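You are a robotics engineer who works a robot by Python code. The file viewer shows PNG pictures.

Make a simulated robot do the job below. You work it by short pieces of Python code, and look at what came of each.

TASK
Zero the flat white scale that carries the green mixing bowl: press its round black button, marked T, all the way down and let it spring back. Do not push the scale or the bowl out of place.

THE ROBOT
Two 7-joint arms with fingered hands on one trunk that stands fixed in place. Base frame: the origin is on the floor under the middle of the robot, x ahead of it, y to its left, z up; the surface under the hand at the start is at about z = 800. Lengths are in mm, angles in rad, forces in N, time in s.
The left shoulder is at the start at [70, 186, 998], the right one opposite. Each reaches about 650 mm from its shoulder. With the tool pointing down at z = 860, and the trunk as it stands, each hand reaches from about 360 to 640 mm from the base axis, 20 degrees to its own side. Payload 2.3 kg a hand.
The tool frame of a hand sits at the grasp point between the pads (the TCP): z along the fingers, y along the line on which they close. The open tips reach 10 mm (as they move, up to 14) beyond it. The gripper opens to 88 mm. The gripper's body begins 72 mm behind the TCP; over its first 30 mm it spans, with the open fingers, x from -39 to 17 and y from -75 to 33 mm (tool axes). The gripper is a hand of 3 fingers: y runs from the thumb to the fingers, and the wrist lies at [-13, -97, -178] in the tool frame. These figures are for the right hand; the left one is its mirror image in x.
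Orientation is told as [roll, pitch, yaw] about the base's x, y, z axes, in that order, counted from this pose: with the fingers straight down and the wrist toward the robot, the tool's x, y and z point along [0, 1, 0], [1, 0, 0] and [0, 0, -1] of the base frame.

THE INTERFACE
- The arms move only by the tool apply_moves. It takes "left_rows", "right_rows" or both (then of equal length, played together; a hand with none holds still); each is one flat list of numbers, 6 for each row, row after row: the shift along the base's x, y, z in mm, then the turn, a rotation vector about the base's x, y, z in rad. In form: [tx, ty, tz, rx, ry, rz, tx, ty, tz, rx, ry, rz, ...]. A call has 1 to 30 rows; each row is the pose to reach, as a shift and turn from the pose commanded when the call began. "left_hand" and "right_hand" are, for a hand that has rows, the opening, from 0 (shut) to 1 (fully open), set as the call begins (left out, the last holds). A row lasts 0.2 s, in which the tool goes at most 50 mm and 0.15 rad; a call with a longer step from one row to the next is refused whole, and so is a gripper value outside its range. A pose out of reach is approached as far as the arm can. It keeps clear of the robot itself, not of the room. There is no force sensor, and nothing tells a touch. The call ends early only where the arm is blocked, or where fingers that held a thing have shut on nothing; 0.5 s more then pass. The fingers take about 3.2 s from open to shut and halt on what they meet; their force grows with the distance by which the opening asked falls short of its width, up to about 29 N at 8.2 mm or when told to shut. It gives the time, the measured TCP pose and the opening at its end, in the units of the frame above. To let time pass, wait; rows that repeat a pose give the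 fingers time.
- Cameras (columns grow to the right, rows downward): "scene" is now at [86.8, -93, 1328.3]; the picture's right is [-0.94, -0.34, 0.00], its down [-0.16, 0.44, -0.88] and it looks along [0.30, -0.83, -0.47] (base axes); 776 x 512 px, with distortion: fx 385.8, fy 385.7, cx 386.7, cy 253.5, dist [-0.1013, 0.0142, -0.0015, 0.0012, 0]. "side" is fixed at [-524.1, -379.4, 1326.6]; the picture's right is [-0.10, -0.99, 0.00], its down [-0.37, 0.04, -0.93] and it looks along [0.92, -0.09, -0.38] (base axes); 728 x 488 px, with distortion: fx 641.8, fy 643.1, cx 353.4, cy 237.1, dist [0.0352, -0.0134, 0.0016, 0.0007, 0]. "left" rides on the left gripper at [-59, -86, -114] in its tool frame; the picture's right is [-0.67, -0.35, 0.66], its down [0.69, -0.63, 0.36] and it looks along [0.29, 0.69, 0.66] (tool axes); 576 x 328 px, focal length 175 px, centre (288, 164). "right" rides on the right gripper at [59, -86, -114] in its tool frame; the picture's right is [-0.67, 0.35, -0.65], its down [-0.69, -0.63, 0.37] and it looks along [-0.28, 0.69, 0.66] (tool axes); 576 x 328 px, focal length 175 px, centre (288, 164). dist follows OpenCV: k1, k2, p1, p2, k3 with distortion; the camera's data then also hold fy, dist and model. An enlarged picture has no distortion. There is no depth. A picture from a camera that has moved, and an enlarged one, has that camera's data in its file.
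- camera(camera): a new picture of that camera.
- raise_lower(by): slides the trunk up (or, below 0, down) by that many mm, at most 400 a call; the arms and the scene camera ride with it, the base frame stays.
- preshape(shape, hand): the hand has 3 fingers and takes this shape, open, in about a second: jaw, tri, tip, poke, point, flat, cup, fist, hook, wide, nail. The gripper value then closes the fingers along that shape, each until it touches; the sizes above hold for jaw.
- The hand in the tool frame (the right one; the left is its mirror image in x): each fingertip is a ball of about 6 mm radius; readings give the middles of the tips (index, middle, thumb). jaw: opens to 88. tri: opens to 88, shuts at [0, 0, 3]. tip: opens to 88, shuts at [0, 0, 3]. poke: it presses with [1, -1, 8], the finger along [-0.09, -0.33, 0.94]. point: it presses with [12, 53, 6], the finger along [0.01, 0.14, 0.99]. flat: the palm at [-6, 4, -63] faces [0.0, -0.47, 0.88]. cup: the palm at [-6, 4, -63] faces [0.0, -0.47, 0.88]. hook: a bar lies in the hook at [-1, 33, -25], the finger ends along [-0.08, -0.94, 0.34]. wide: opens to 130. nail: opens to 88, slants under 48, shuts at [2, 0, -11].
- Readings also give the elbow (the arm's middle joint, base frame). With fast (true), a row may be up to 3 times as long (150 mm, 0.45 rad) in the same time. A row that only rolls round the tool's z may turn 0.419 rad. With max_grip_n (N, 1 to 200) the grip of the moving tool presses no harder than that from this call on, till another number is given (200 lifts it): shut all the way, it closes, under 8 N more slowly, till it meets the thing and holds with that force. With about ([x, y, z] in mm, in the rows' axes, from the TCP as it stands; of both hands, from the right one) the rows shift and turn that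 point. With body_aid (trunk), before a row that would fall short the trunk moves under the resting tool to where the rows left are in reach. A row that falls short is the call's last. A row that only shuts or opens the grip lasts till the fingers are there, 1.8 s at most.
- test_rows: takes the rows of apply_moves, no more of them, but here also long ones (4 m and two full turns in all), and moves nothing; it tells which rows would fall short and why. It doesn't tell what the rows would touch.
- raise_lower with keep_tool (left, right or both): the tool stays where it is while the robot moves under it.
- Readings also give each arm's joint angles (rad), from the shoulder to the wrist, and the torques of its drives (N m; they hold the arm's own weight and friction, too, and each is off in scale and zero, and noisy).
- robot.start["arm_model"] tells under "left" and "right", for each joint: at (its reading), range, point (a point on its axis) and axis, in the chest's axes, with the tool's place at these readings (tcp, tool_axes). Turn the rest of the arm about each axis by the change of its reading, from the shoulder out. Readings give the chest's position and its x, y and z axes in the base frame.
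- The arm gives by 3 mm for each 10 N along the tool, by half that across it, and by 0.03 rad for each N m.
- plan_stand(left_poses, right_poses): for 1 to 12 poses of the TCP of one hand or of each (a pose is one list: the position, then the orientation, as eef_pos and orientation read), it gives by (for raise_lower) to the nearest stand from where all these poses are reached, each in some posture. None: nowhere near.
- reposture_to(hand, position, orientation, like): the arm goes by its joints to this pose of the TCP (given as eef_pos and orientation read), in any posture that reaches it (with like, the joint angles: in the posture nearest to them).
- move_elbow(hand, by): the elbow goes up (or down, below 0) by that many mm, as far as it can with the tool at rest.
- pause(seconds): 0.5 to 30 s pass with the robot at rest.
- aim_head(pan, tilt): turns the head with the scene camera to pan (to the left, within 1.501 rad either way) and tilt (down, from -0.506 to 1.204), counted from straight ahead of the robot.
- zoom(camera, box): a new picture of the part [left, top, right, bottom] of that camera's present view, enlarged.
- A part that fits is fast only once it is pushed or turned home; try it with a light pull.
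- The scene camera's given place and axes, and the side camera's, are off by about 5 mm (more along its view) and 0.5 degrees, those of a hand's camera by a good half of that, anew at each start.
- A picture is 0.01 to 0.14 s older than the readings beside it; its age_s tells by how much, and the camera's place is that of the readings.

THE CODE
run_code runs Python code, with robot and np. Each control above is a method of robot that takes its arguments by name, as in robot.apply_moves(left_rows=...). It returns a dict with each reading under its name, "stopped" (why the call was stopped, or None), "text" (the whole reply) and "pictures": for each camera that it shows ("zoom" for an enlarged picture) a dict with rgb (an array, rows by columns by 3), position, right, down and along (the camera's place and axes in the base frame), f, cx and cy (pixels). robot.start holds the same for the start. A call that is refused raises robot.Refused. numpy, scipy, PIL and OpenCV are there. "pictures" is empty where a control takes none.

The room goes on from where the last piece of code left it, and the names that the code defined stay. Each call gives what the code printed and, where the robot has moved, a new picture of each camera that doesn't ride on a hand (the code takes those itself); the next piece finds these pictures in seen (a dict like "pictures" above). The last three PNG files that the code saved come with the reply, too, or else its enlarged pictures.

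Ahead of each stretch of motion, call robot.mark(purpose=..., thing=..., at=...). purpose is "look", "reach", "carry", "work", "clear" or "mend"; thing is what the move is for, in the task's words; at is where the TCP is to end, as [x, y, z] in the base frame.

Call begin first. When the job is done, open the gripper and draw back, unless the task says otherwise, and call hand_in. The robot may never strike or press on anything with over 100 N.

Request:
begin()

```text
The code runs in /workdir/runs/start0.
t: 0.0
left_eef_pos: [438.4, -47.0, 1075.1]
left_orientation: [-0.001, -0.001, 0.001]
left_grip_width: 87.8
left_shape: jaw
left_fingertips: [[-5.1, 48.8, 2.2], [9.3, 50.7, 3.0], [-0.4, -50.1, 1.0]]
left_joint angles: [2.393, -0.197, 1.421, 0.702, 1.822, 1.583, -2.251]
left_joint torques: [5.82, 3.0, 1.21, -2.28, -0.28, -0.28, 0.06]
left_elbow: [222.8, 118.1, 1154.1]
right_eef_pos: [161.6, -455.5, 1027.3]
right_orientation: [0.003, 0.0, -0.002]
right_grip_width: 87.4
right_shape: jaw
right_fingertips: [[4.7, 49.4, 2.6], [-8.6, 50.6, 3.0], [-0.4, -50.2, 1.0]]
right_joint angles: [2.768, 0.274, -1.946, 1.534, -2.101, 1.77, 1.178]
right_joint torques: [1.25, -2.63, -1.09, -2.5, 0.33, 0.13, 0.01]
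right_elbow: [142.9, -268.1, 1199.3]
trunk travel left (down, up): [-556.0, 284.0]
chest position: [3.5, -4.2, 998.0]
chest axes: [[1.0, 0.0, -0.0031], [0.0, 1.0, 0.0032], [0.0031, -0.0032, 1.0]]
head pan, tilt: [-1.218, 0.483]
at 0 s; pictures: scene, side
```

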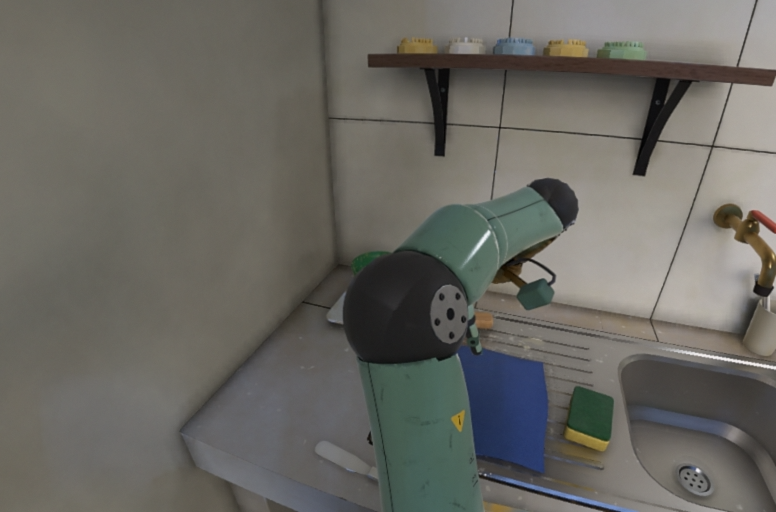

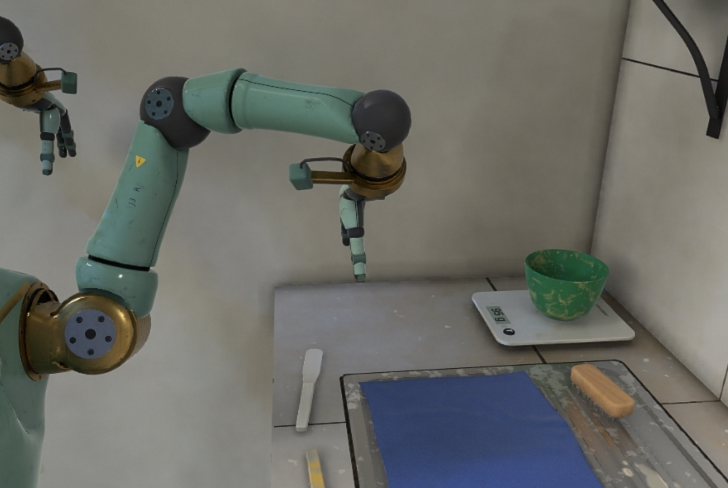

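```python
from PIL import Image
import cv2
print(robot.start.keys())
print(robot.start['arm_model'])
z=robot.zoom(camera='side',box=[460,235,650,362])
print({k:v for k,v in z['pictures']['zoom'].items() if k!='rgb'})
Image.fromarray(z['pictures']['zoom']['rgb']).save('a.png')
z2=robot.zoom(camera='side',box=[470,290,560,350])
print({k:v for k,v in z2['pictures']['zoom'].items() if k!='rgb'})
Image.fromarray(z2['pictures']['zoom']['rgb']).save('b.png')
c=robot.camera(camera='right')
print({k:v for k,v in c['pictures']['right'].items() if k!='rgb'})
Image.fromarray(c['pictures']['right']['rgb']).save('c.png')
```

```text
dict_keys(['stopped', 'text', 't', 'left_eef_pos', 'left_orientation', 'left_grip_width', 'left_shape', 'left_fingertips', 'left_joint angles', 'left_joint torques', 'left_elbow', 'right_eef_pos', 'right_orientation', 'right_grip_width', 'right_shape', 'right_fingertips', 'right_joint angles', 'right_joint torques', 'right_elbow', 'trunk travel left (down, up)', 'chest position', 'chest axes', 'head pan, tilt', 'pictures', 'arm_model'])
{'left': {'at': [2.39372, -0.1974, 1.42052, 0.70215, 1.82265, 1.58266, -2.25095], 'range': [[-1.15192, 2.96706], [-0.40143, 2.56563], [-2.56563, 2.56563], [0.03491, 2.51327], [-2.86234, 2.86234], [-2.00713, 2.00713], [-3.00197, 3.00197]], 'point': [[66.9, 135.4, -0.5], [66.9, 189.2, -0.7], [112.5, 175.9, 48.8], [218.5, 122.5, 158.9], [262.1, 84.3, 200.5], [333.0, -26.9, 257.3], [366.4, -27.1, 213.6]], 'axis': [[0.0, -1.0, 0.0032], [-0.7352, 0.0022, 0.6778], [-0.6647, 0.1938, -0.7216], [0.7468, 0.1448, -0.6491], [-0.4937, 0.7746, -0.3953], [0.6176, 0.6323, 0.4678], [-0.6064, 0.004, 0.7952]], 'slides': [False, False, False, False, False, False, False], 'tcp': [430.9, -40.5, 80.1], 'tool_axes': [[-0.001, 1.0, -0.0058], [1.0,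 0.0011, 0.0057], [0.0057, -0.0058, -1.0]]}, 'right': {'at': [2.76774, 0.27349, -1.94639, 1.53467, -2.1019, 1.77011, 1.17722], 'range': [[-1.15192, 2.96706], [-0.40143, 2.56563], [-2.56563, 2.56563], [0.03491, 2.51327], [-2.86234, 2.86234], [-2.00713, 2.00713], [-3.00197, 3.00197]], 'point': [[66.9, -129.0, 0.3], [66.9, -182.7, 0.5], [90.8, -201.1, 62.2], [136.7, -264.5, 203.8], [116.7, -331.1, 220.1], [56.4, -461.0, 210.6], [89.7, -461.3, 166.8]], 'axis': [[0.0, -1.0, 0.0032], [0.9321, -0.0012, -0.3623], [0.3488, -0.2672, 0.8983], [0.8312, -0.3546, -0.4283], [-0.4201, -0.9051, -0.0659], [0.735, -0.382, 0.5602], [0.6048, -0.0041, -0.7963]], 'slides': [False, False, False, False, False, False, False], 'tcp': [154.0, -449.2, 33.1], 'tool_axes': [[0.0012, 1.0, -0.0042], [1.0, -0.0012, 0.0038], [0.0038, -0.0042, -1.0]]}}
{'position': array([-524.1, -379.4, 1326.6]), 'right': array([-0.0999, -0.995 ,  0.    ]), 'down': array([-0.374 ,  0.0375, -0.9267]), 'along': array([ 0.922 , -0.0926, -0.3759]), 'f': 2461.9, 'cx': -404.4, 'cy': 8.8, 'age_s': 0.03}
{'position': array([-524.1, -379.4, 1326.6]), 'right': array([-0.0999, -0.995 ,  0.    ]), 'down': array([-0.374 ,  0.0375, -0.9267]), 'along': array([ 0.922 , -0.0926, -0.3759]), 'f': 5208.6, 'cx': -942.4, 'cy': -426.0, 'age_s': 0.03}
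{'position': array([  74.8, -398.3, 1142.9]), 'right': array([ 0.349 , -0.6719,  0.6534]), 'down': array([-0.6307, -0.684 , -0.3665]), 'along': array([ 0.6931, -0.2842, -0.6625]), 'f': 175.0, 'cx': 288.0, 'cy': 164.0, 'age_s': 0.051}
at 0 s; pictures: a.png, b.png, c.png
```

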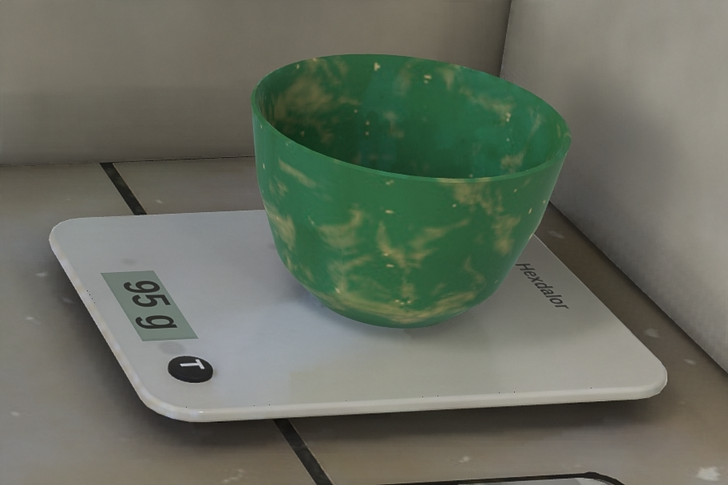

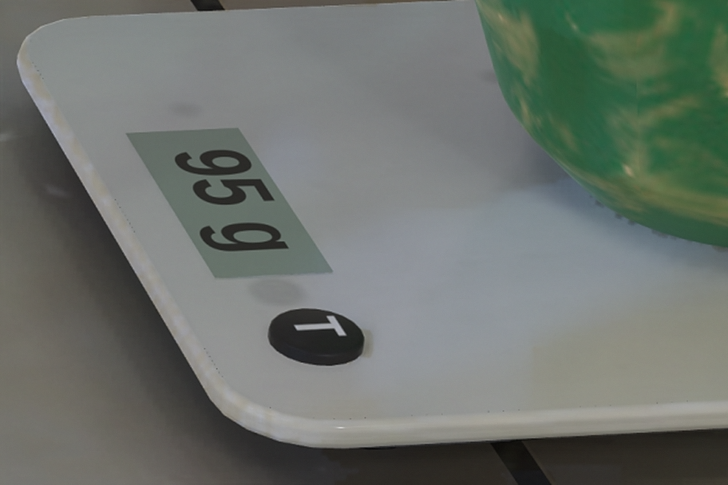

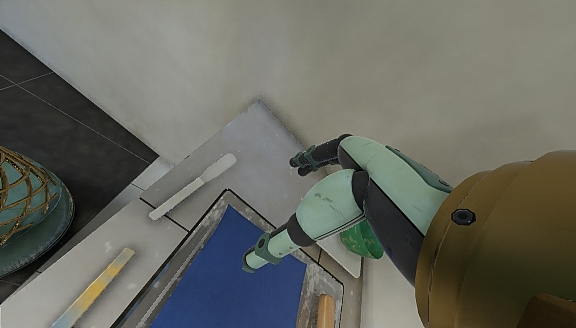

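```python
Z1=z['pictures']['zoom'];Z2=z2['pictures']['zoom']
def ray(P,u,v):
    if 'dist' in P and P.get('dist') is not None:
        K=np.array([[P['f'],0,P['cx']],[0,P.get('fy',P['f']),P['cy']],[0,0,1.]])
        x,y=cv2.undistortPoints(np.array([[[u,v]]],float),K,np.array(P['dist'],float))[0,0]
    else:
        x=(u-P['cx'])/P['f'];y=(v-P['cy'])/P['f']
    d=np.array(P['along'])+x*np.array(P['right'])+y*np.array(P['down'])
    return np.array(P['position'],float),d/np.linalg.norm(d)
def onz(P,u,v,zz):
    o,d=ray(P,u,v);return o+d*(zz-o[2])/d[2]
def proj(P,X):
    q=np.array(X,float)-P['position'];x=q@P['right']/(q@P['along']);y=q@P['down']/(q@P['along'])
    if 'dist' in P and P.get('dist') is not None:
        k1,k2,p1,p2,k3=P['dist'];r=x*x+y*y;s=1+k1*r+k2*r*r+k3*r**3
        x,y=x*s+2*p1*x*y+p2*(r+2*x*x),y*s+p1*(r+2*y*y)+2*p2*x*y
    return np.array([P['cx']+P['f']*x,P['cy']+P.get('fy',P['f'])*y])
def tri(rs):
    A=np.zeros((3,3));b=np.zeros(3)
    for o,d in rs:
        M=np.eye(3)-np.outer(d,d);A+=M;b+=M@o
    X=np.linalg.solve(A,b)
    return X,[np.linalg.norm(np.cross(X-o,d)) for o,d in rs]
np.set_printoptions(precision=3,suppress=True)
for zz in (810,820,830):
    print(zz,'btn',onz(Z2,316,333,zz),'corners',[onz(Z1,u,v,zz).round() for u,v in [(42,220),(165,412),(678,385)]])
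for zz in (890,905,920):
    print(zz,[onz(Z1,u,v,zz).round() for u,v in [(252,100),(571,140),(370,54),(450,181)]])
C0=c['pictures']['right'];S0=robot.start['pictures']['scene']
print({k:v for k,v in S0.items() if k!='rgb'})
B=onz(Z2,316,333,820)
print(proj(C0,B),proj(S0,B))
Z3=robot.zoom(camera='right',box=[270,205,410,300])['pictures']['zoom'];Image.fromarray(Z3['rgb']).save('a.png')
Z4=robot.zoom(camera='scene',box=[290,235,425,345])['pictures']['zoom'];Image.fromarray(Z4['rgb']).save('b.png')
Z5=robot.zoom(camera='side',box=[250,230,650,488])['pictures']['zoom'];Image.fromarray(Z5['rgb']).save('c.png')
```

```text
810 btn [ 328.608 -710.557  810.   ] corners [array([ 465., -685.,  810.]), array([ 296., -689.,  810.]), array([ 295., -903.,  810.])]
820 btn [ 312.102 -704.146  820.   ] corners [array([ 446., -680.,  820.]), array([ 280., -683.,  820.]), array([ 280., -893.,  820.])]
830 btn [ 295.596 -697.736  830.   ] corners [array([ 427., -674.,  830.]), array([ 264., -677.,  830.]), array([ 264., -883.,  830.])]
890 [array([ 414., -759.,  890.]), array([ 361., -877.,  890.]), array([ 458., -829.,  890.]), array([ 329., -811.,  890.])]
905 [array([ 382., -746.,  905.]), array([ 331., -860.,  905.]), array([ 424., -814.,  905.]), array([ 300., -796.,  905.])]
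920 [array([ 350., -733.,  920.]), array([ 300., -843.,  920.]), array([ 390., -798.,  920.]), array([ 270., -781.,  920.])]
{'position': array([  86.8,  -93. , 1328.3]), 'right': array([-0.939, -0.345,  0.002]), 'down': array([-0.163,  0.439, -0.884]), 'along': array([ 0.304, -0.83 , -0.468]), 'f': 385.8, 'cx': 386.7, 'cy': 253.5, 'fy': 385.7, 'dist': array([-0.101,  0.014, -0.002,  0.001,  0.   ]), 'model': 'radial', 'age_s': 0.039}
[317.084 230.897] [385.988 321.583]
at 0 s; pictures: a.png, b.png, c.png
```

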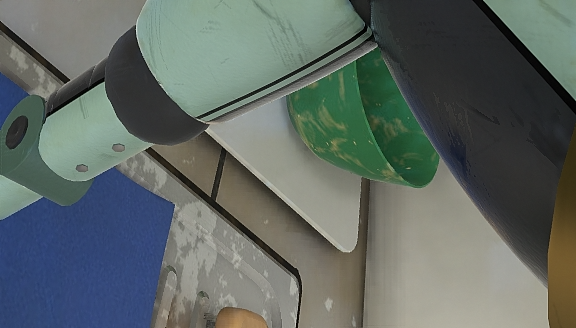

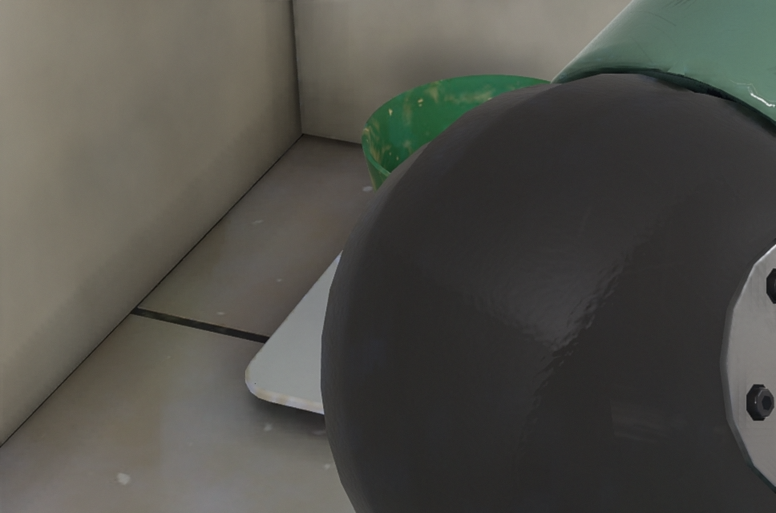

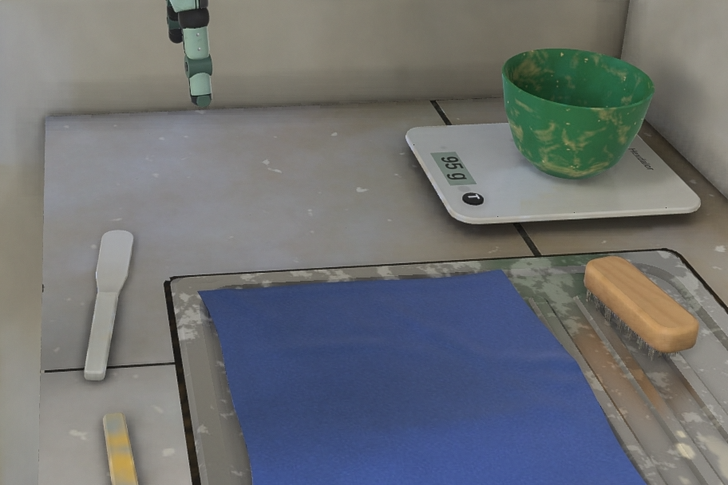

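```python
print(tri([ray(Z1,55,226),ray(Z4,247,381)]))
print(tri([ray(Z1,661,383),ray(Z3,352,249)]))
print('tile',tri([ray(Z1,106,163),ray(Z4,134,312)]))
print('tile2',tri([ray(Z5,537,255),ray(Z3,213,200)]))
from scipy.spatial.transform import Rotation as Ro
R0=np.array([[0,1,0],[1,0,0],[0,0,-1.]]).T
def Rof(o): return Ro.from_euler('xyz',o).as_matrix()@R0
fd=np.array([-0.09,-0.33,0.94]);fd/=np.linalg.norm(fd)
tipT=np.array([1,-1,8.])
def Rpoke(yaw,frac=1.):
    a=R0@fd;b=np.array([0,0,-1.]);ax=np.cross(a,b);ang=np.arcsin(np.linalg.norm(ax));ax/=np.linalg.norm(ax)
    return Ro.from_rotvec([0,0,yaw]).as_matrix()@Ro.from_rotvec(ax*ang*frac).as_matrix()@R0
p0=np.array(robot.start['right_eef_pos']);Rs=Rof(robot.start['right_orientation'])
B=onz(Z2,316,333,822)
for yaw in (-0.6,-0.9,-1.2,-1.5):
    R=Rpoke(yaw)
    rv=Ro.from_matrix(R@Rs.T).as_rotvec()
    pe=B-R@tipT
    rows=[]
    for s in np.linspace(0,1,11)[1:]:
        rows+=list((pe+[0,0,70]-p0)*s)+list(rv*s)
    rows+=list(pe+[0,0,30]-p0)+list(rv)+list(pe+[0,0,-10]-p0)+list(rv)
    print(yaw,pe,'wrist',pe+R@[-13,-97,-178],'cam',pe+R@[59,-86,-114]);print(robot.test_rows(right_rows=[float(x) for x in rows])['text'])
```

```text
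(array([ 442.559, -683.263,  815.329]), [np.float64(3.2136585778722107), np.float64(3.213658577872109)])
(array([ 284.29 , -889.737,  823.62 ]), [np.float64(5.124159082254649), np.float64(5.124159082254668)])
tile (array([ 537.863, -736.24 ,  797.71 ]), [np.float64(4.22053551562559), np.float64(4.220535515625778)])
tile2 (array([ 247.101, -739.311,  808.28 ]), [np.float64(5.069676201867177), np.float64(5.069676201867244)])
-0.6 [ 306.437 -703.344  829.758] wrist [ 167.055 -641.28   963.857] cam [ 235.782 -594.652  913.822]
right hand would fall short: row 9, 10, 11, 12 (row 9: the arm is stretched; short by 11.0 mm and 0.017 rad; no clear posture reaches the last pose from here; it does with the tool turned by [-0.489, -0.105, -0.157] rad about the base axes; with body_aid the robot looks for a place from which the rows are in reach)
right fingertips at the last pose, as now bent (base frame): [[345.0, -725.0, 835.0], [339.0, -738.0, 833.0], [266.0, -675.0, 803.0]]
-0.9 [ 306.401 -702.624  829.758] wrist [ 191.586 -602.142  963.857] cam [ 271.022 -577.907  913.822]
every row is in reach
right fingertips at the last pose, as now bent (base frame): [[337.0, -736.0, 835.0], [327.0, -745.0, 833.0], [276.0, -665.0, 803.0]]
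-1.2 [ 306.579 -701.926  829.758] wrist [ 226.587 -572.001  963.857] cam [ 309.637 -572.323  913.822]
every row is in reach
right fingertips at the last pose, as now bent (base frame): [[325.0, -743.0, 835.0], [313.0, -750.0, 833.0], [288.0, -657.0, 803.0]]
-1.5 [ 306.956 -701.311  829.758] wrist [ 268.931 -553.55   963.857] cam [ 348.177 -578.401  913.822]
every row is in reach
right fingertips at the last pose, as now bent (base frame): [[312.0, -747.0, 835.0], [299.0, -749.0, 833.0], [302.0, -654.0, 803.0]]
at 0 s; pictures: scene, side
```

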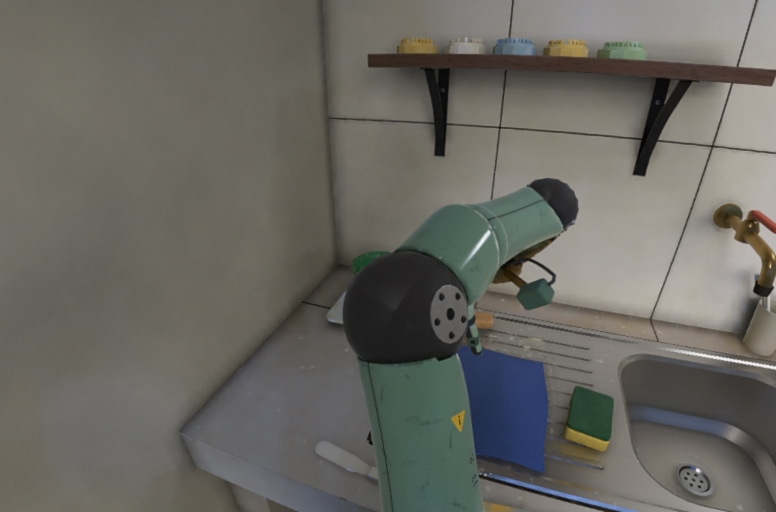

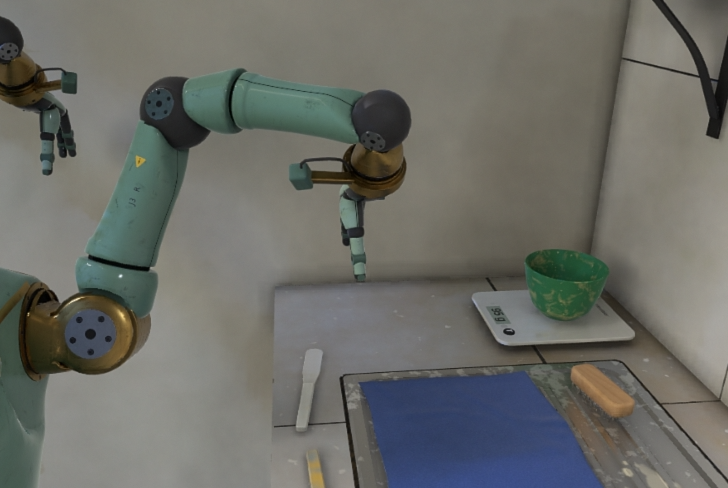

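```python
R=Rpoke(-1.2)
hover=B-R@tipT+np.array([0,0,50.])
robot.mark(purpose='reach',thing='round black T button of the white scale',at=[float(x) for x in hover])
r=robot.preshape(shape='poke',hand='right');print(r['text'])
C1=robot.camera(camera='right')['pictures']['right'];Image.fromarray(C1['rgb']).save('a.png')
Z6=robot.zoom(camera='right',box=[270,205,410,285])['pictures']['zoom'];Image.fromarray(Z6['rgb']).save('b.png')
```

```text
t: 1.6
left_eef_pos: [438.5, -46.7, 1075.3]
left_orientation: [0.001, 0.001, 0.001]
left_grip_width: 87.8
left_shape: jaw
left_fingertips: [[-5.1, 48.8, 2.2], [9.3, 50.7, 3.0], [-0.4, -50.1, 1.0]]
left_joint angles: [2.393, -0.201, 1.421, 0.695, 1.822, 1.585, -2.257]
left_joint torques: [5.76, 2.91, 1.21, -2.34, -0.28, -0.29, 0.02]
left_elbow: [221.2, 118.2, 1156.8]
right_eef_pos: [159.7, -455.7, 1026.9]
right_orientation: [0.004, 0.002, -0.002]
right_grip_width: 0.0
right_shape: poke
right_fingertips: [[1.3, 4.4, 3.7], [-6.7, -2.2, -35.6], [8.9, 2.2, -33.2]]
right_joint angles: [2.768, 0.274, -1.948, 1.536, -2.103, 1.77, 1.176]
right_joint torques: [1.19, -2.65, -1.05, -2.51, 0.3, 0.08, 0.0]
right_elbow: [140.2, -267.0, 1200.1]
trunk travel left (down, up): [-556.0, 284.0]
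chest position: [3.3, -4.2, 998.0]
chest axes: [[1.0, 0.0, -0.0031], [0.0, 1.0, 0.0032], [0.0031, -0.0032, 1.0]]
head pan, tilt: [-1.218, 0.483]
at 2 s; pictures: scene, side, a.png, b.png
```

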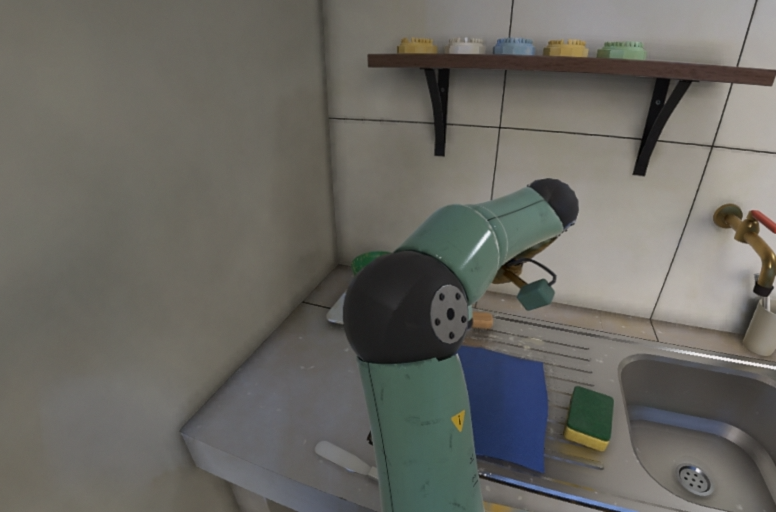

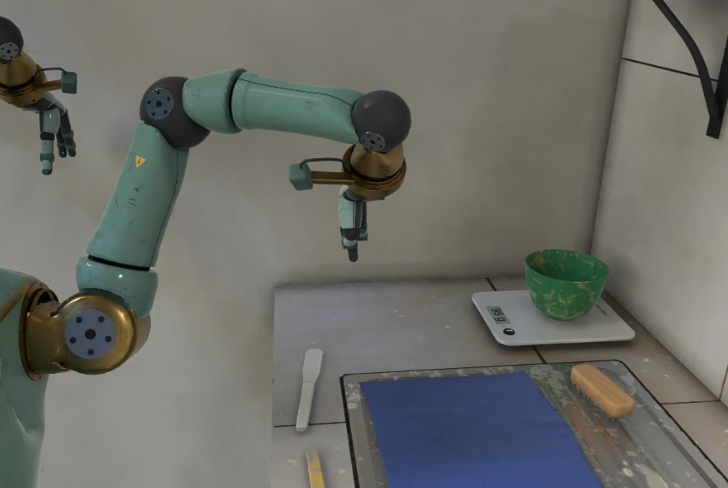

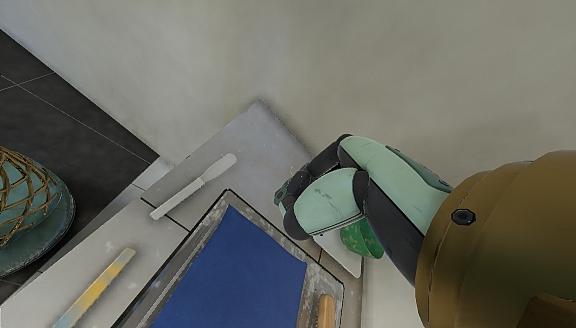

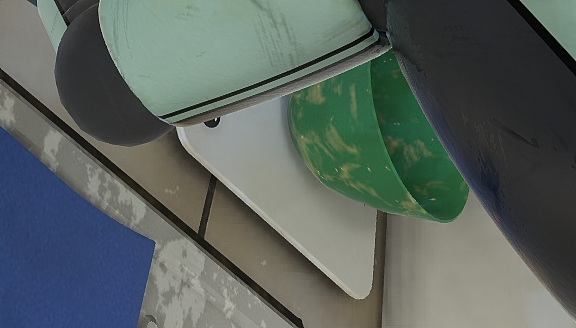

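```python
print(tri([ray(Z2,316,333),ray(Z6,211,119)]))
def move(r,p1,R1,n,lift=0.):
    p=np.array(r['right_eef_pos']);Rc=Rof(r['right_orientation'])
    rv=Ro.from_matrix(R1@Rc.T).as_rotvec()
    rows=[]
    for t in np.linspace(0,1,n+1)[1:]:
        s=t*t*(3-2*t)
        rows+=list((p1-p)*s+np.array([0,0,lift*4*s*(1-s)]))+list(rv*s)
    return [float(x) for x in rows]
rows=move(r,hover,R,15,lift=25)
t=robot.test_rows(right_rows=rows)['text'];print(t)
if 'every row' in t:
    r=robot.apply_moves(right_rows=rows);print(r['text'])
    C2=robot.camera(camera='right')['pictures']['right'];Image.fromarray(C2['rgb']).save('a.png')
    Z7=robot.zoom(camera='right',box=[190,175,330,255])['pictures']['zoom'];Image.fromarray(Z7['rgb']).save('b.png')
    Z8=robot.zoom(camera='side',box=[455,270,575,350])['pictures']['zoom'];Image.fromarray(Z8['rgb']).save('c.png')
```

```text
(array([ 300.06 , -701.924,  831.7  ]), [np.float64(4.846093350590352), np.float64(4.846093350590267)])
every row is in reach
right fingertips at the last pose, as now bent (base frame): [[310.0, -706.0, 878.0], [292.0, -692.0, 913.0], [308.0, -690.0, 913.0]]
t: 5.8
left_eef_pos: [438.5, -47.1, 1075.6]
left_orientation: [0.001, 0.001, 0.001]
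left_grip_width: 87.8
left_shape: jaw
left_fingertips: [[-5.1, 48.8, 2.2], [9.3, 50.7, 3.0], [-0.4, -50.1, 1.0]]
left_joint angles: [2.396, -0.192, 1.422, 0.71, 1.824, 1.585, -2.25]
left_joint torques: [5.72, 2.28, 1.43, -2.6, -0.27, -0.28, 0.04]
left_elbow: [221.1, 121.0, 1158.7]
right_eef_pos: [305.5, -701.3, 880.8]
right_orientation: [0.096, -0.338, -1.213]
right_grip_width: 0.0
right_shape: poke
right_fingertips: [[2.4, -0.1, 1.7], [-8.9, -3.3, -40.2], [4.6, -1.5, -35.2]]
right_joint angles: [2.012, 0.756, -1.311, 0.963, -1.339, 0.545, 2.218]
right_joint torques: [4.41, -2.19, -1.68, -1.86, 0.3, -0.18, -0.01]
right_elbow: [208.8, -361.2, 1058.7]
right joints allow a turn about the tool's z of: [0.175, -0.524]
trunk travel left (down, up): [-556.0, 284.0]
chest position: [3.4, -4.0, 997.8]
chest axes: [[1.0, 0.0, -0.0042], [0.0, 1.0, 0.0042], [0.0042, -0.0042, 1.0]]
head pan, tilt: [-1.218, 0.483]
at 6 s; pictures: scene, side, a.png, b.png, c.png
```

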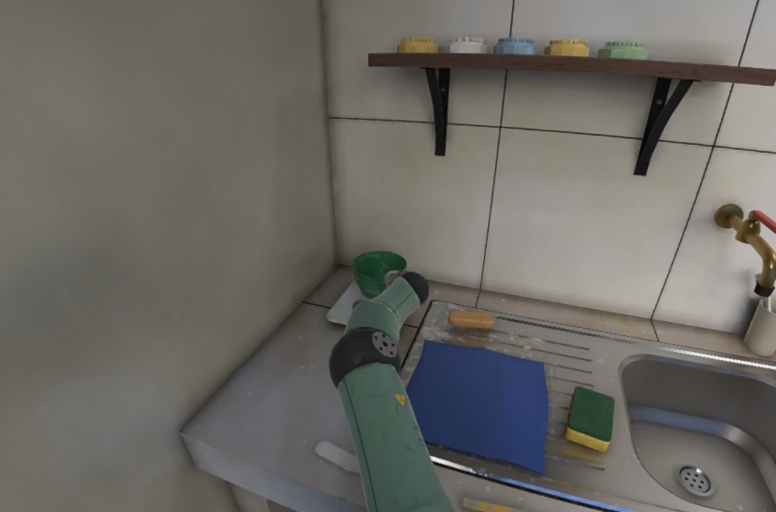

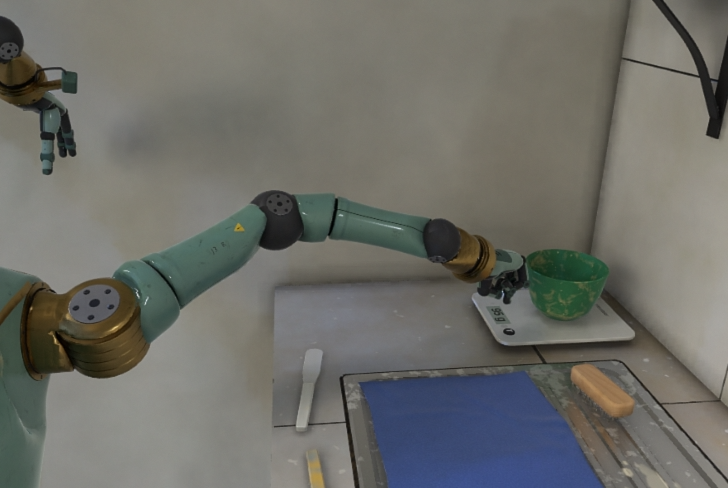

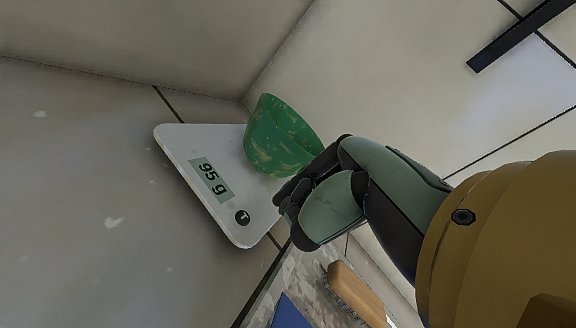

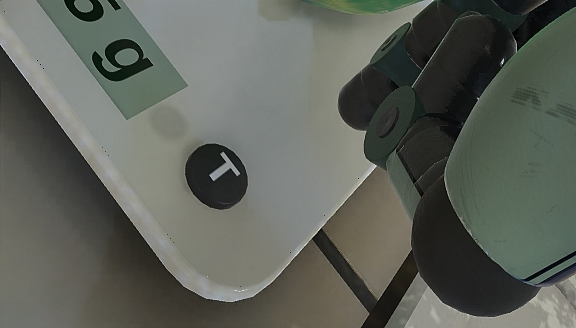

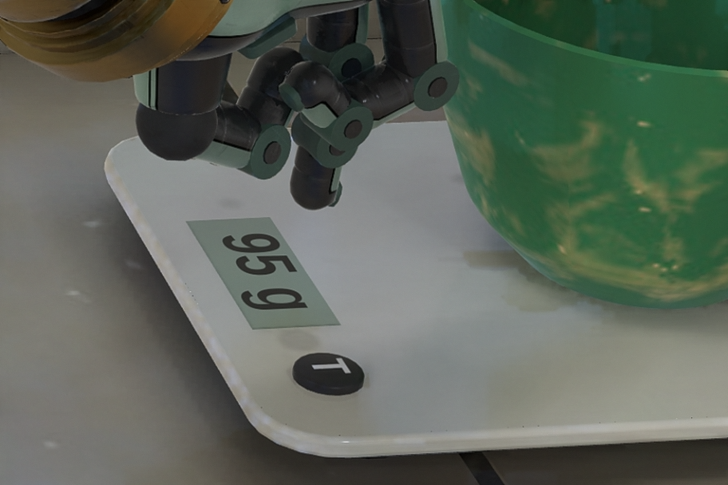

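```python
Rc=Rof(r['right_orientation']);p=np.array(r['right_eef_pos'])
tipc=p+Rc@np.array(r['right_fingertips'][0]);print('tip FK',tipc,proj(Z7,tipc),proj(Z8,tipc))
print('tip tri',tri([ray(Z7,362,106),ray(Z8,312,188)]))
print('btn tri',tri([ray(Z7,217,174),ray(Z8,328,371)]))
Z9=robot.zoom(camera='right',box=[215,180,311,235])['pictures']['zoom']
Z10=robot.zoom(camera='side',box=[470,288,550,342])['pictures']['zoom']
for P,nm in((Z9,'a'),(Z10,'b')):
    im=(255*(P['rgb']/255.)**0.6).astype(np.uint8);im=cv2.resize(im,None,fx=2,fy=2,interpolation=cv2.INTER_CUBIC)
    u=proj(P,tipc)*2;rad=2*6*P['f']/((tipc-P['position'])@P['along'])
    cv2.circle(im,tuple(int(round(x)) for x in u),int(rad),(255,0,0),1);print(u,rad)
    Image.fromarray(im).save(nm+'.png')
```

```text
tip FK [ 308.027 -700.772  879.387] [361.83   81.774] [342.378 170.741]
tip tri (array([ 303.855, -692.832,  878.893]), [np.float64(1.8858794529530742), np.float64(1.8858794529532248)])
btn tri (array([ 313.153, -706.205,  821.335]), [np.float64(2.6336473117330454), np.float64(2.633647311733314)])
[755.026 178.255] 82.8040842089024
[752.097 182.387] 71.89525075577696
at 6 s; pictures: a.png, b.png
```

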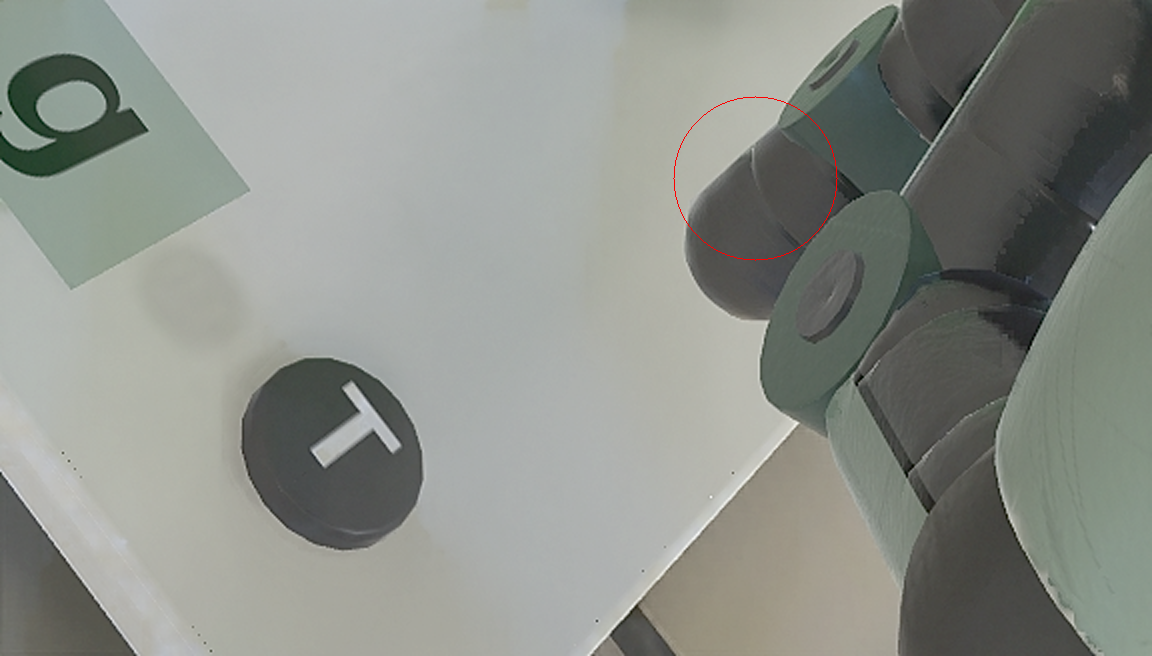

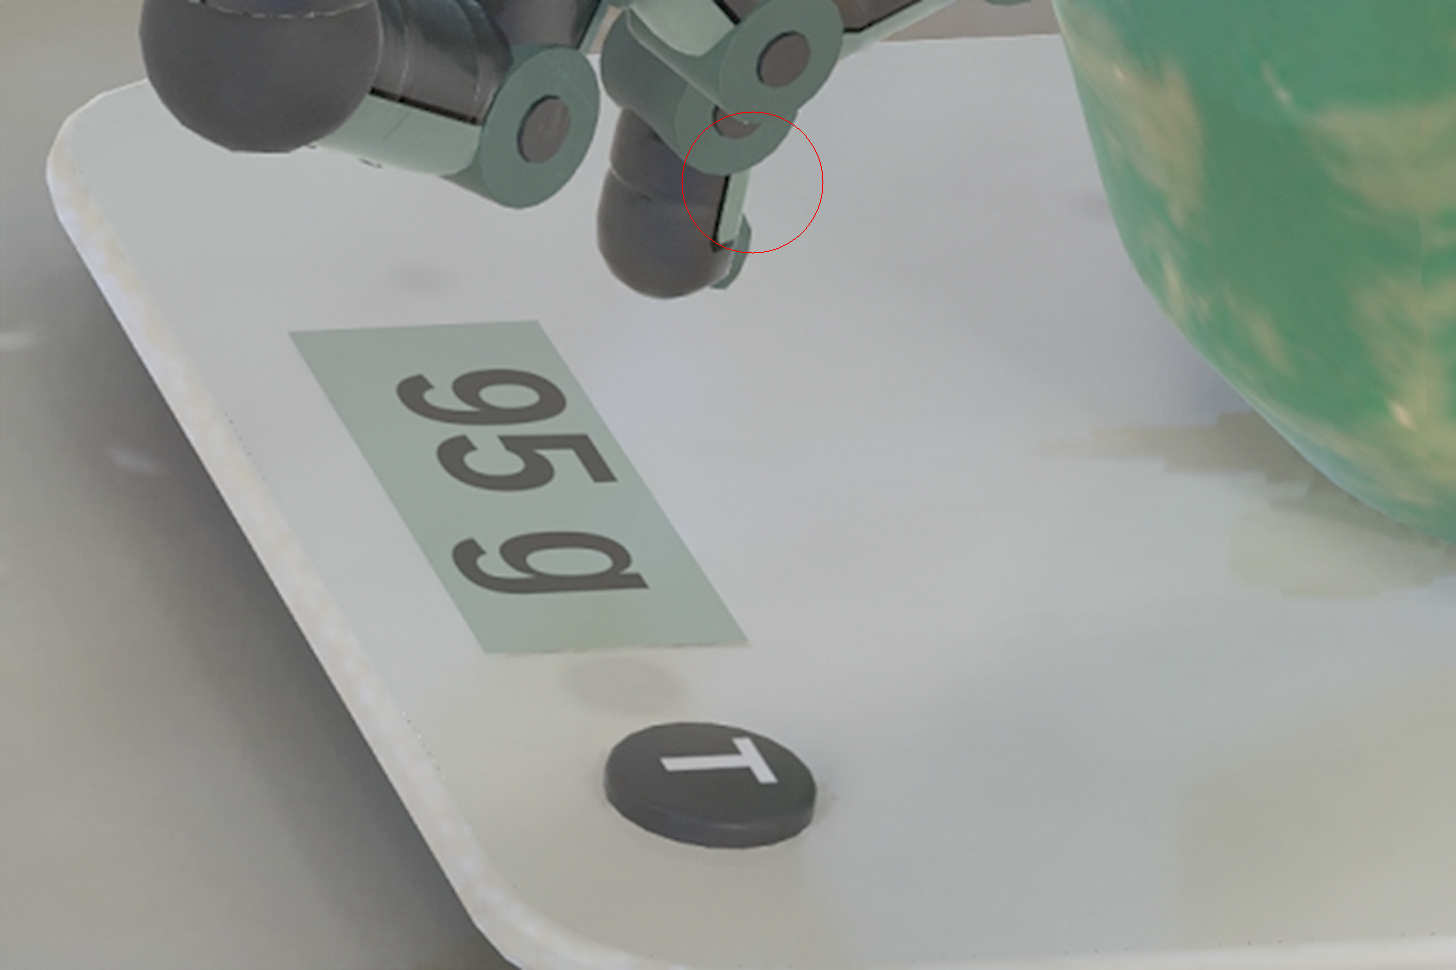

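```python
def corr(P,u,v,X):
    o,d=ray(P,u,v);e=(X-o)-d*((X-o)@d)
    Q=dict(P);Q['position']=o+e;return Q,e
Q9,e9=corr(Z9,379.5,123.5,tipc);Q10,e10=corr(Z10,332.5,115.5,tipc)
B2,res=tri([ray(Q9,169,222.5),ray(Q10,355.5,387)]);print(e9,e10,B2,res)
ball=np.array(r['right_fingertips'][0])
p2=B2+np.array([0,0,6+12])-R@ball;print(p2,p2-p)
rows=move(r,p2,R,5)
t=robot.test_rows(right_rows=rows)['text'];print(t)
if 'every row' in t and np.linalg.norm(B2-[317,-714,822])<6:
    robot.mark(purpose='reach',thing='round black T button of the white scale',at=[float(x) for x in p2])
    r=robot.apply_moves(right_rows=rows);print(r['text'])
    Z11=robot.zoom(camera='right',box=[225,175,321,230])['pictures']['zoom']
    Z12=robot.zoom(camera='side',box=[470,295,550,349])['pictures']['zoom']
    for P,nm in((Z11,'a'),(Z12,'b')):
        im=(255*(P['rgb']/255.)**0.6).astype(np.uint8);im=cv2.resize(im,None,fx=2,fy=2,interpolation=cv2.INTER_CUBIC)
        Image.fromarray(im).save(nm+'.png')
    Image.fromarray(robot.zoom(camera='side',box=[460,235,650,362])['pictures']['zoom']['rgb']).save('c.png')
```

```text
[ 3.963 -1.692  2.275] [-0.24  -6.946  4.394] [ 317.457 -713.557  821.42 ] [np.float64(0.39359811657559624), np.float64(0.39359811657569355)]
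[ 314.93  -714.078  840.834] [  9.43  -12.778 -39.966]
every row is in reach
right fingertips at the last pose, as now bent (base frame): [[318.0, -713.0, 839.0], [299.0, -703.0, 876.0], [313.0, -700.0, 873.0]]
t: 7.7
left_eef_pos: [438.6, -47.4, 1075.6]
left_orientation: [0.001, 0.001, 0.001]
left_grip_width: 87.8
left_shape: jaw
left_fingertips: [[-5.1, 48.8, 2.2], [9.3, 50.7, 3.0], [-0.4, -50.1, 1.0]]
left_joint angles: [2.396, -0.192, 1.422, 0.71, 1.824, 1.585, -2.248]
left_joint torques: [5.7, 3.07, 1.42, -2.14, -0.26, -0.31, 0.04]
left_elbow: [221.1, 121.0, 1158.7]
right_eef_pos: [315.8, -714.1, 839.6]
right_orientation: [0.092, -0.333, -1.222]
right_grip_width: 0.0
right_shape: poke
right_fingertips: [[2.4, -0.1, 1.7], [-8.9, -3.3, -40.2], [4.6, -1.5, -35.2]]
right_joint angles: [1.81, 0.866, -1.175, 0.75, -1.365, 0.471, 2.34]
right_joint torques: [4.62, -1.59, -1.6, -1.69, 0.23, -0.29, 0.0]
right_elbow: [198.4, -371.2, 1017.7]
right joints allow a turn about the tool's z of: [0.0, -0.349]
trunk travel left (down, up): [-556.0, 284.0]
chest position: [3.3, -4.4, 997.8]
chest axes: [[1.0, 0.0, -0.0041], [0.0, 1.0, 0.0046], [0.0041, -0.0046, 1.0]]
head pan, tilt: [-1.218, 0.483]
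at 8 s; pictures: scene, side, a.png, b.png, c.png
```

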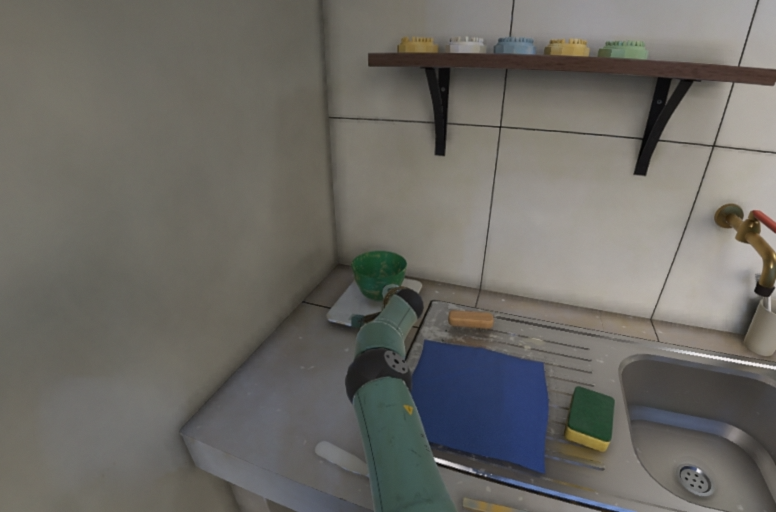

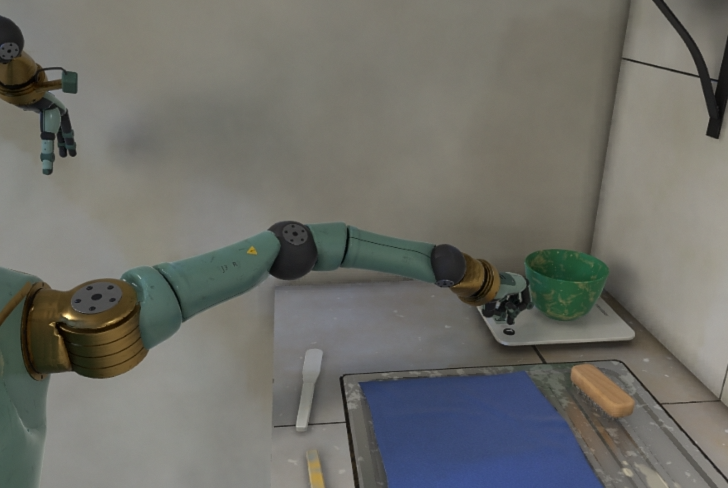

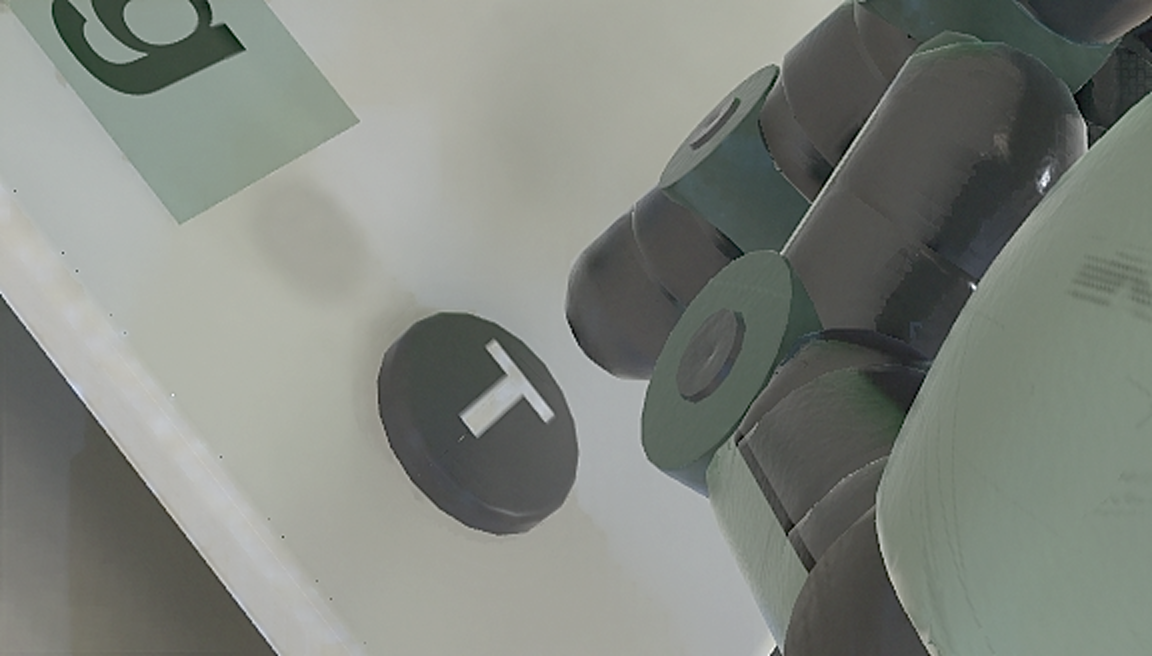

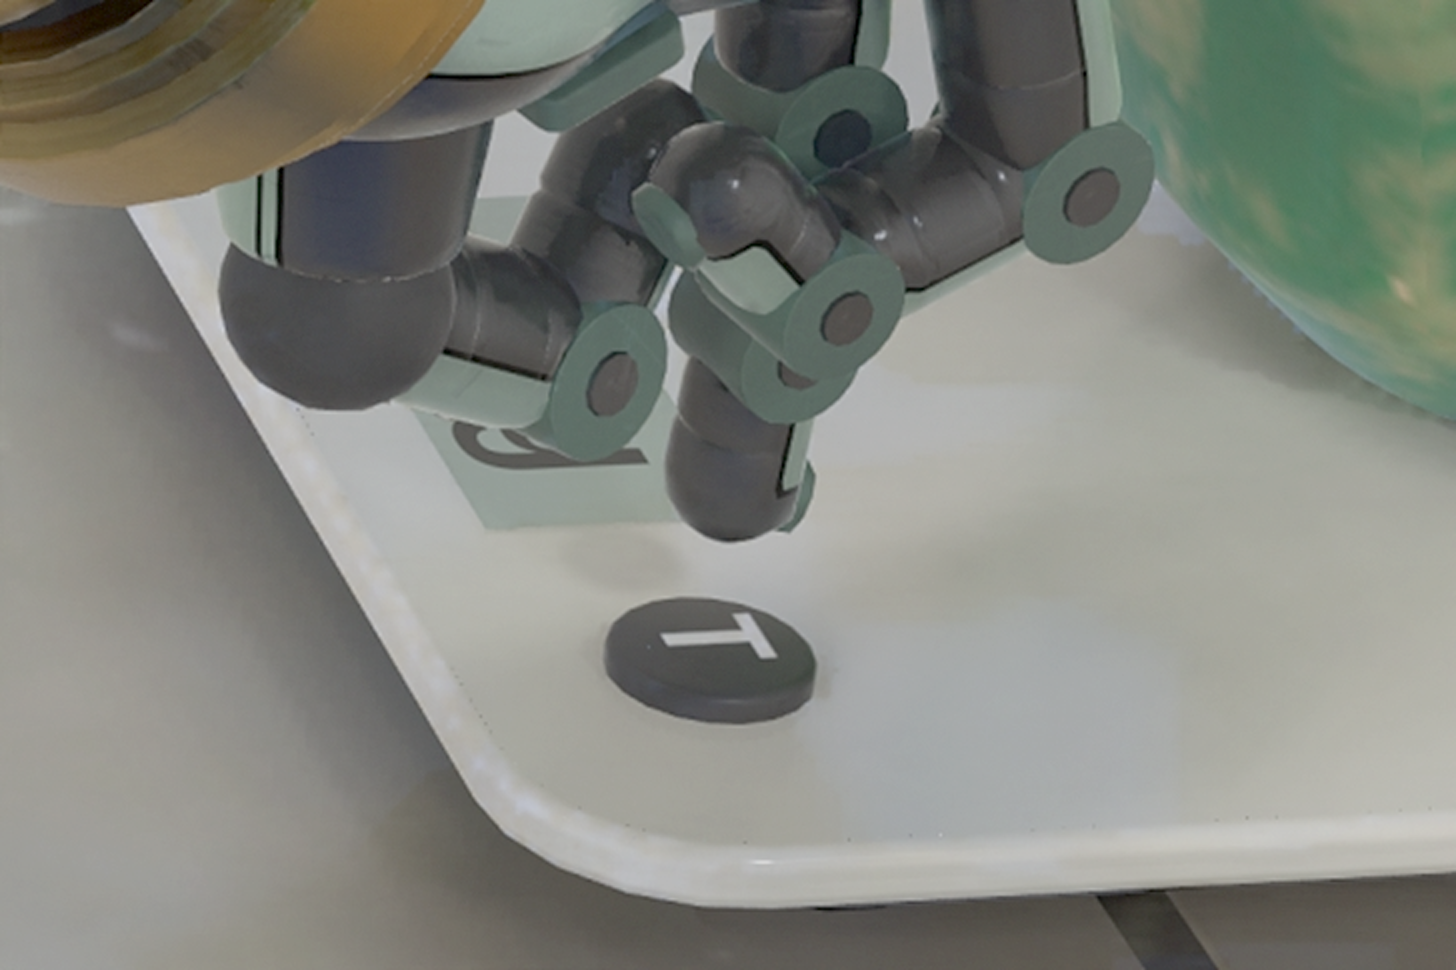

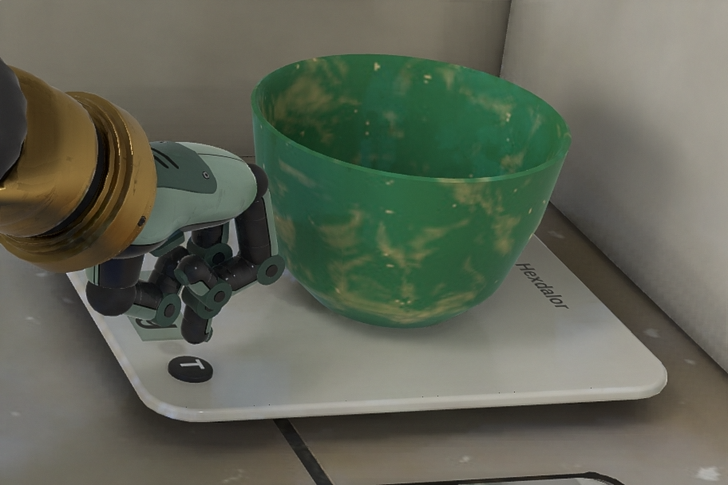

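```python
Rc=Rof(r['right_orientation']);p=np.array(r['right_eef_pos']);tipc=p+Rc@ball
Q11,e11=corr(Z11,319.8,153.5,tipc);Q12,e12=corr(Z12,366,237.5,tipc)
B3,res=tri([ray(Q11,244,207.5),ray(Q12,355.5,324.5)]);print(e11,e12,B3,res,B3-tipc)
d=B3+np.array([0,0,5.7])-tipc;print('to touch',d)
rows=[]
for s,dz in ((.4,d[2]*.3),(.9,d[2]*.7),(1,d[2]),(1,d[2]-2.5),(1,d[2]-4.5),(1,d[2]-6)):
    rows+=[float(d[0]*s),float(d[1]*s),float(dz),0,0,0]
t=robot.test_rows(right_rows=rows)['text'];print(t)
def shots():
    A=robot.zoom(camera='right',box=[225,175,321,230])['pictures']['zoom']
    Bq=robot.zoom(camera='side',box=[470,295,550,349])['pictures']['zoom']
    for P,nm in((A,'a'),(Bq,'b')):
        im=(255*(P['rgb']/255.)**0.6).astype(np.uint8);im=cv2.resize(im,None,fx=2,fy=2,interpolation=cv2.INTER_CUBIC)
        Image.fromarray(im).save(nm+'.png')
    Image.fromarray(robot.zoom(camera='right',box=[170,100,380,240])['pictures']['zoom']['rgb']).save('c.png')
if 'every row' in t and np.linalg.norm(d[:2])<4 and -14<d[2]<-8:
    robot.mark(purpose='work',thing='round black T button of the white scale',at=[float(x) for x in p+rows[-6:-3]])
    print('aim',p+rows[-6:-3])
    r=robot.apply_moves(right_rows=rows);print(r['text']);shots()
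```

```text
[ 5.12  -0.686  0.706] [ 0.088 -6.78   4.652] [ 319.092 -713.798  820.86 ] [np.float64(0.29461222069468385), np.float64(0.29461222069471477)] [  0.768  -0.205 -17.316]
to touch [  0.768  -0.205 -11.616]
every row is in reach
right fingertips at the last pose, as now bent (base frame): [[319.0, -714.0, 821.0], [300.0, -703.0, 859.0], [313.0, -701.0, 856.0]]
aim [ 316.568 -714.305  821.984]
t: 9.4
left_eef_pos: [437.9, -46.5, 1075.3]
left_orientation: [0.001, 0.001, 0.001]
left_grip_width: 87.8
left_shape: jaw
left_fingertips: [[-5.1, 48.8, 2.2], [9.3, 50.7, 3.0], [-0.4, -50.1, 1.0]]
left_joint angles: [2.395, -0.199, 1.421, 0.7, 1.822, 1.585, -2.253]
left_joint torques: [5.38, 2.38, 1.33, -2.59, -0.25, -0.29, 0.03]
left_elbow: [221.8, 115.8, 1156.2]
right_eef_pos: [314.8, -713.8, 824.8]
right_orientation: [0.096, -0.336, -1.222]
right_grip_width: 0.0
right_shape: poke
right_fingertips: [[2.4, -0.1, 1.7], [-8.9, -3.3, -40.2], [5.6, -3.2, -35.4]]
right_joint angles: [1.733, 0.89, -1.11, 0.698, -1.347, 0.44, 2.34]
right_joint torques: [2.13, -0.69, -0.44, -1.26, -0.24, 0.33, 0.01]
right_elbow: [199.0, -377.5, 1008.1]
right joints allow a turn about the tool's z of: [0.0, -0.349]
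trunk travel left (down, up): [-556.0, 284.0]
chest position: [3.4, -2.9, 998.7]
chest axes: [[1.0, -0.0002, -0.003], [0.0002, 1.0, 0.0027], [0.003, -0.0027, 1.0]]
head pan, tilt: [-1.218, 0.483]
at 9 s; pictures: scene, side, a.png, b.png, c.png
```

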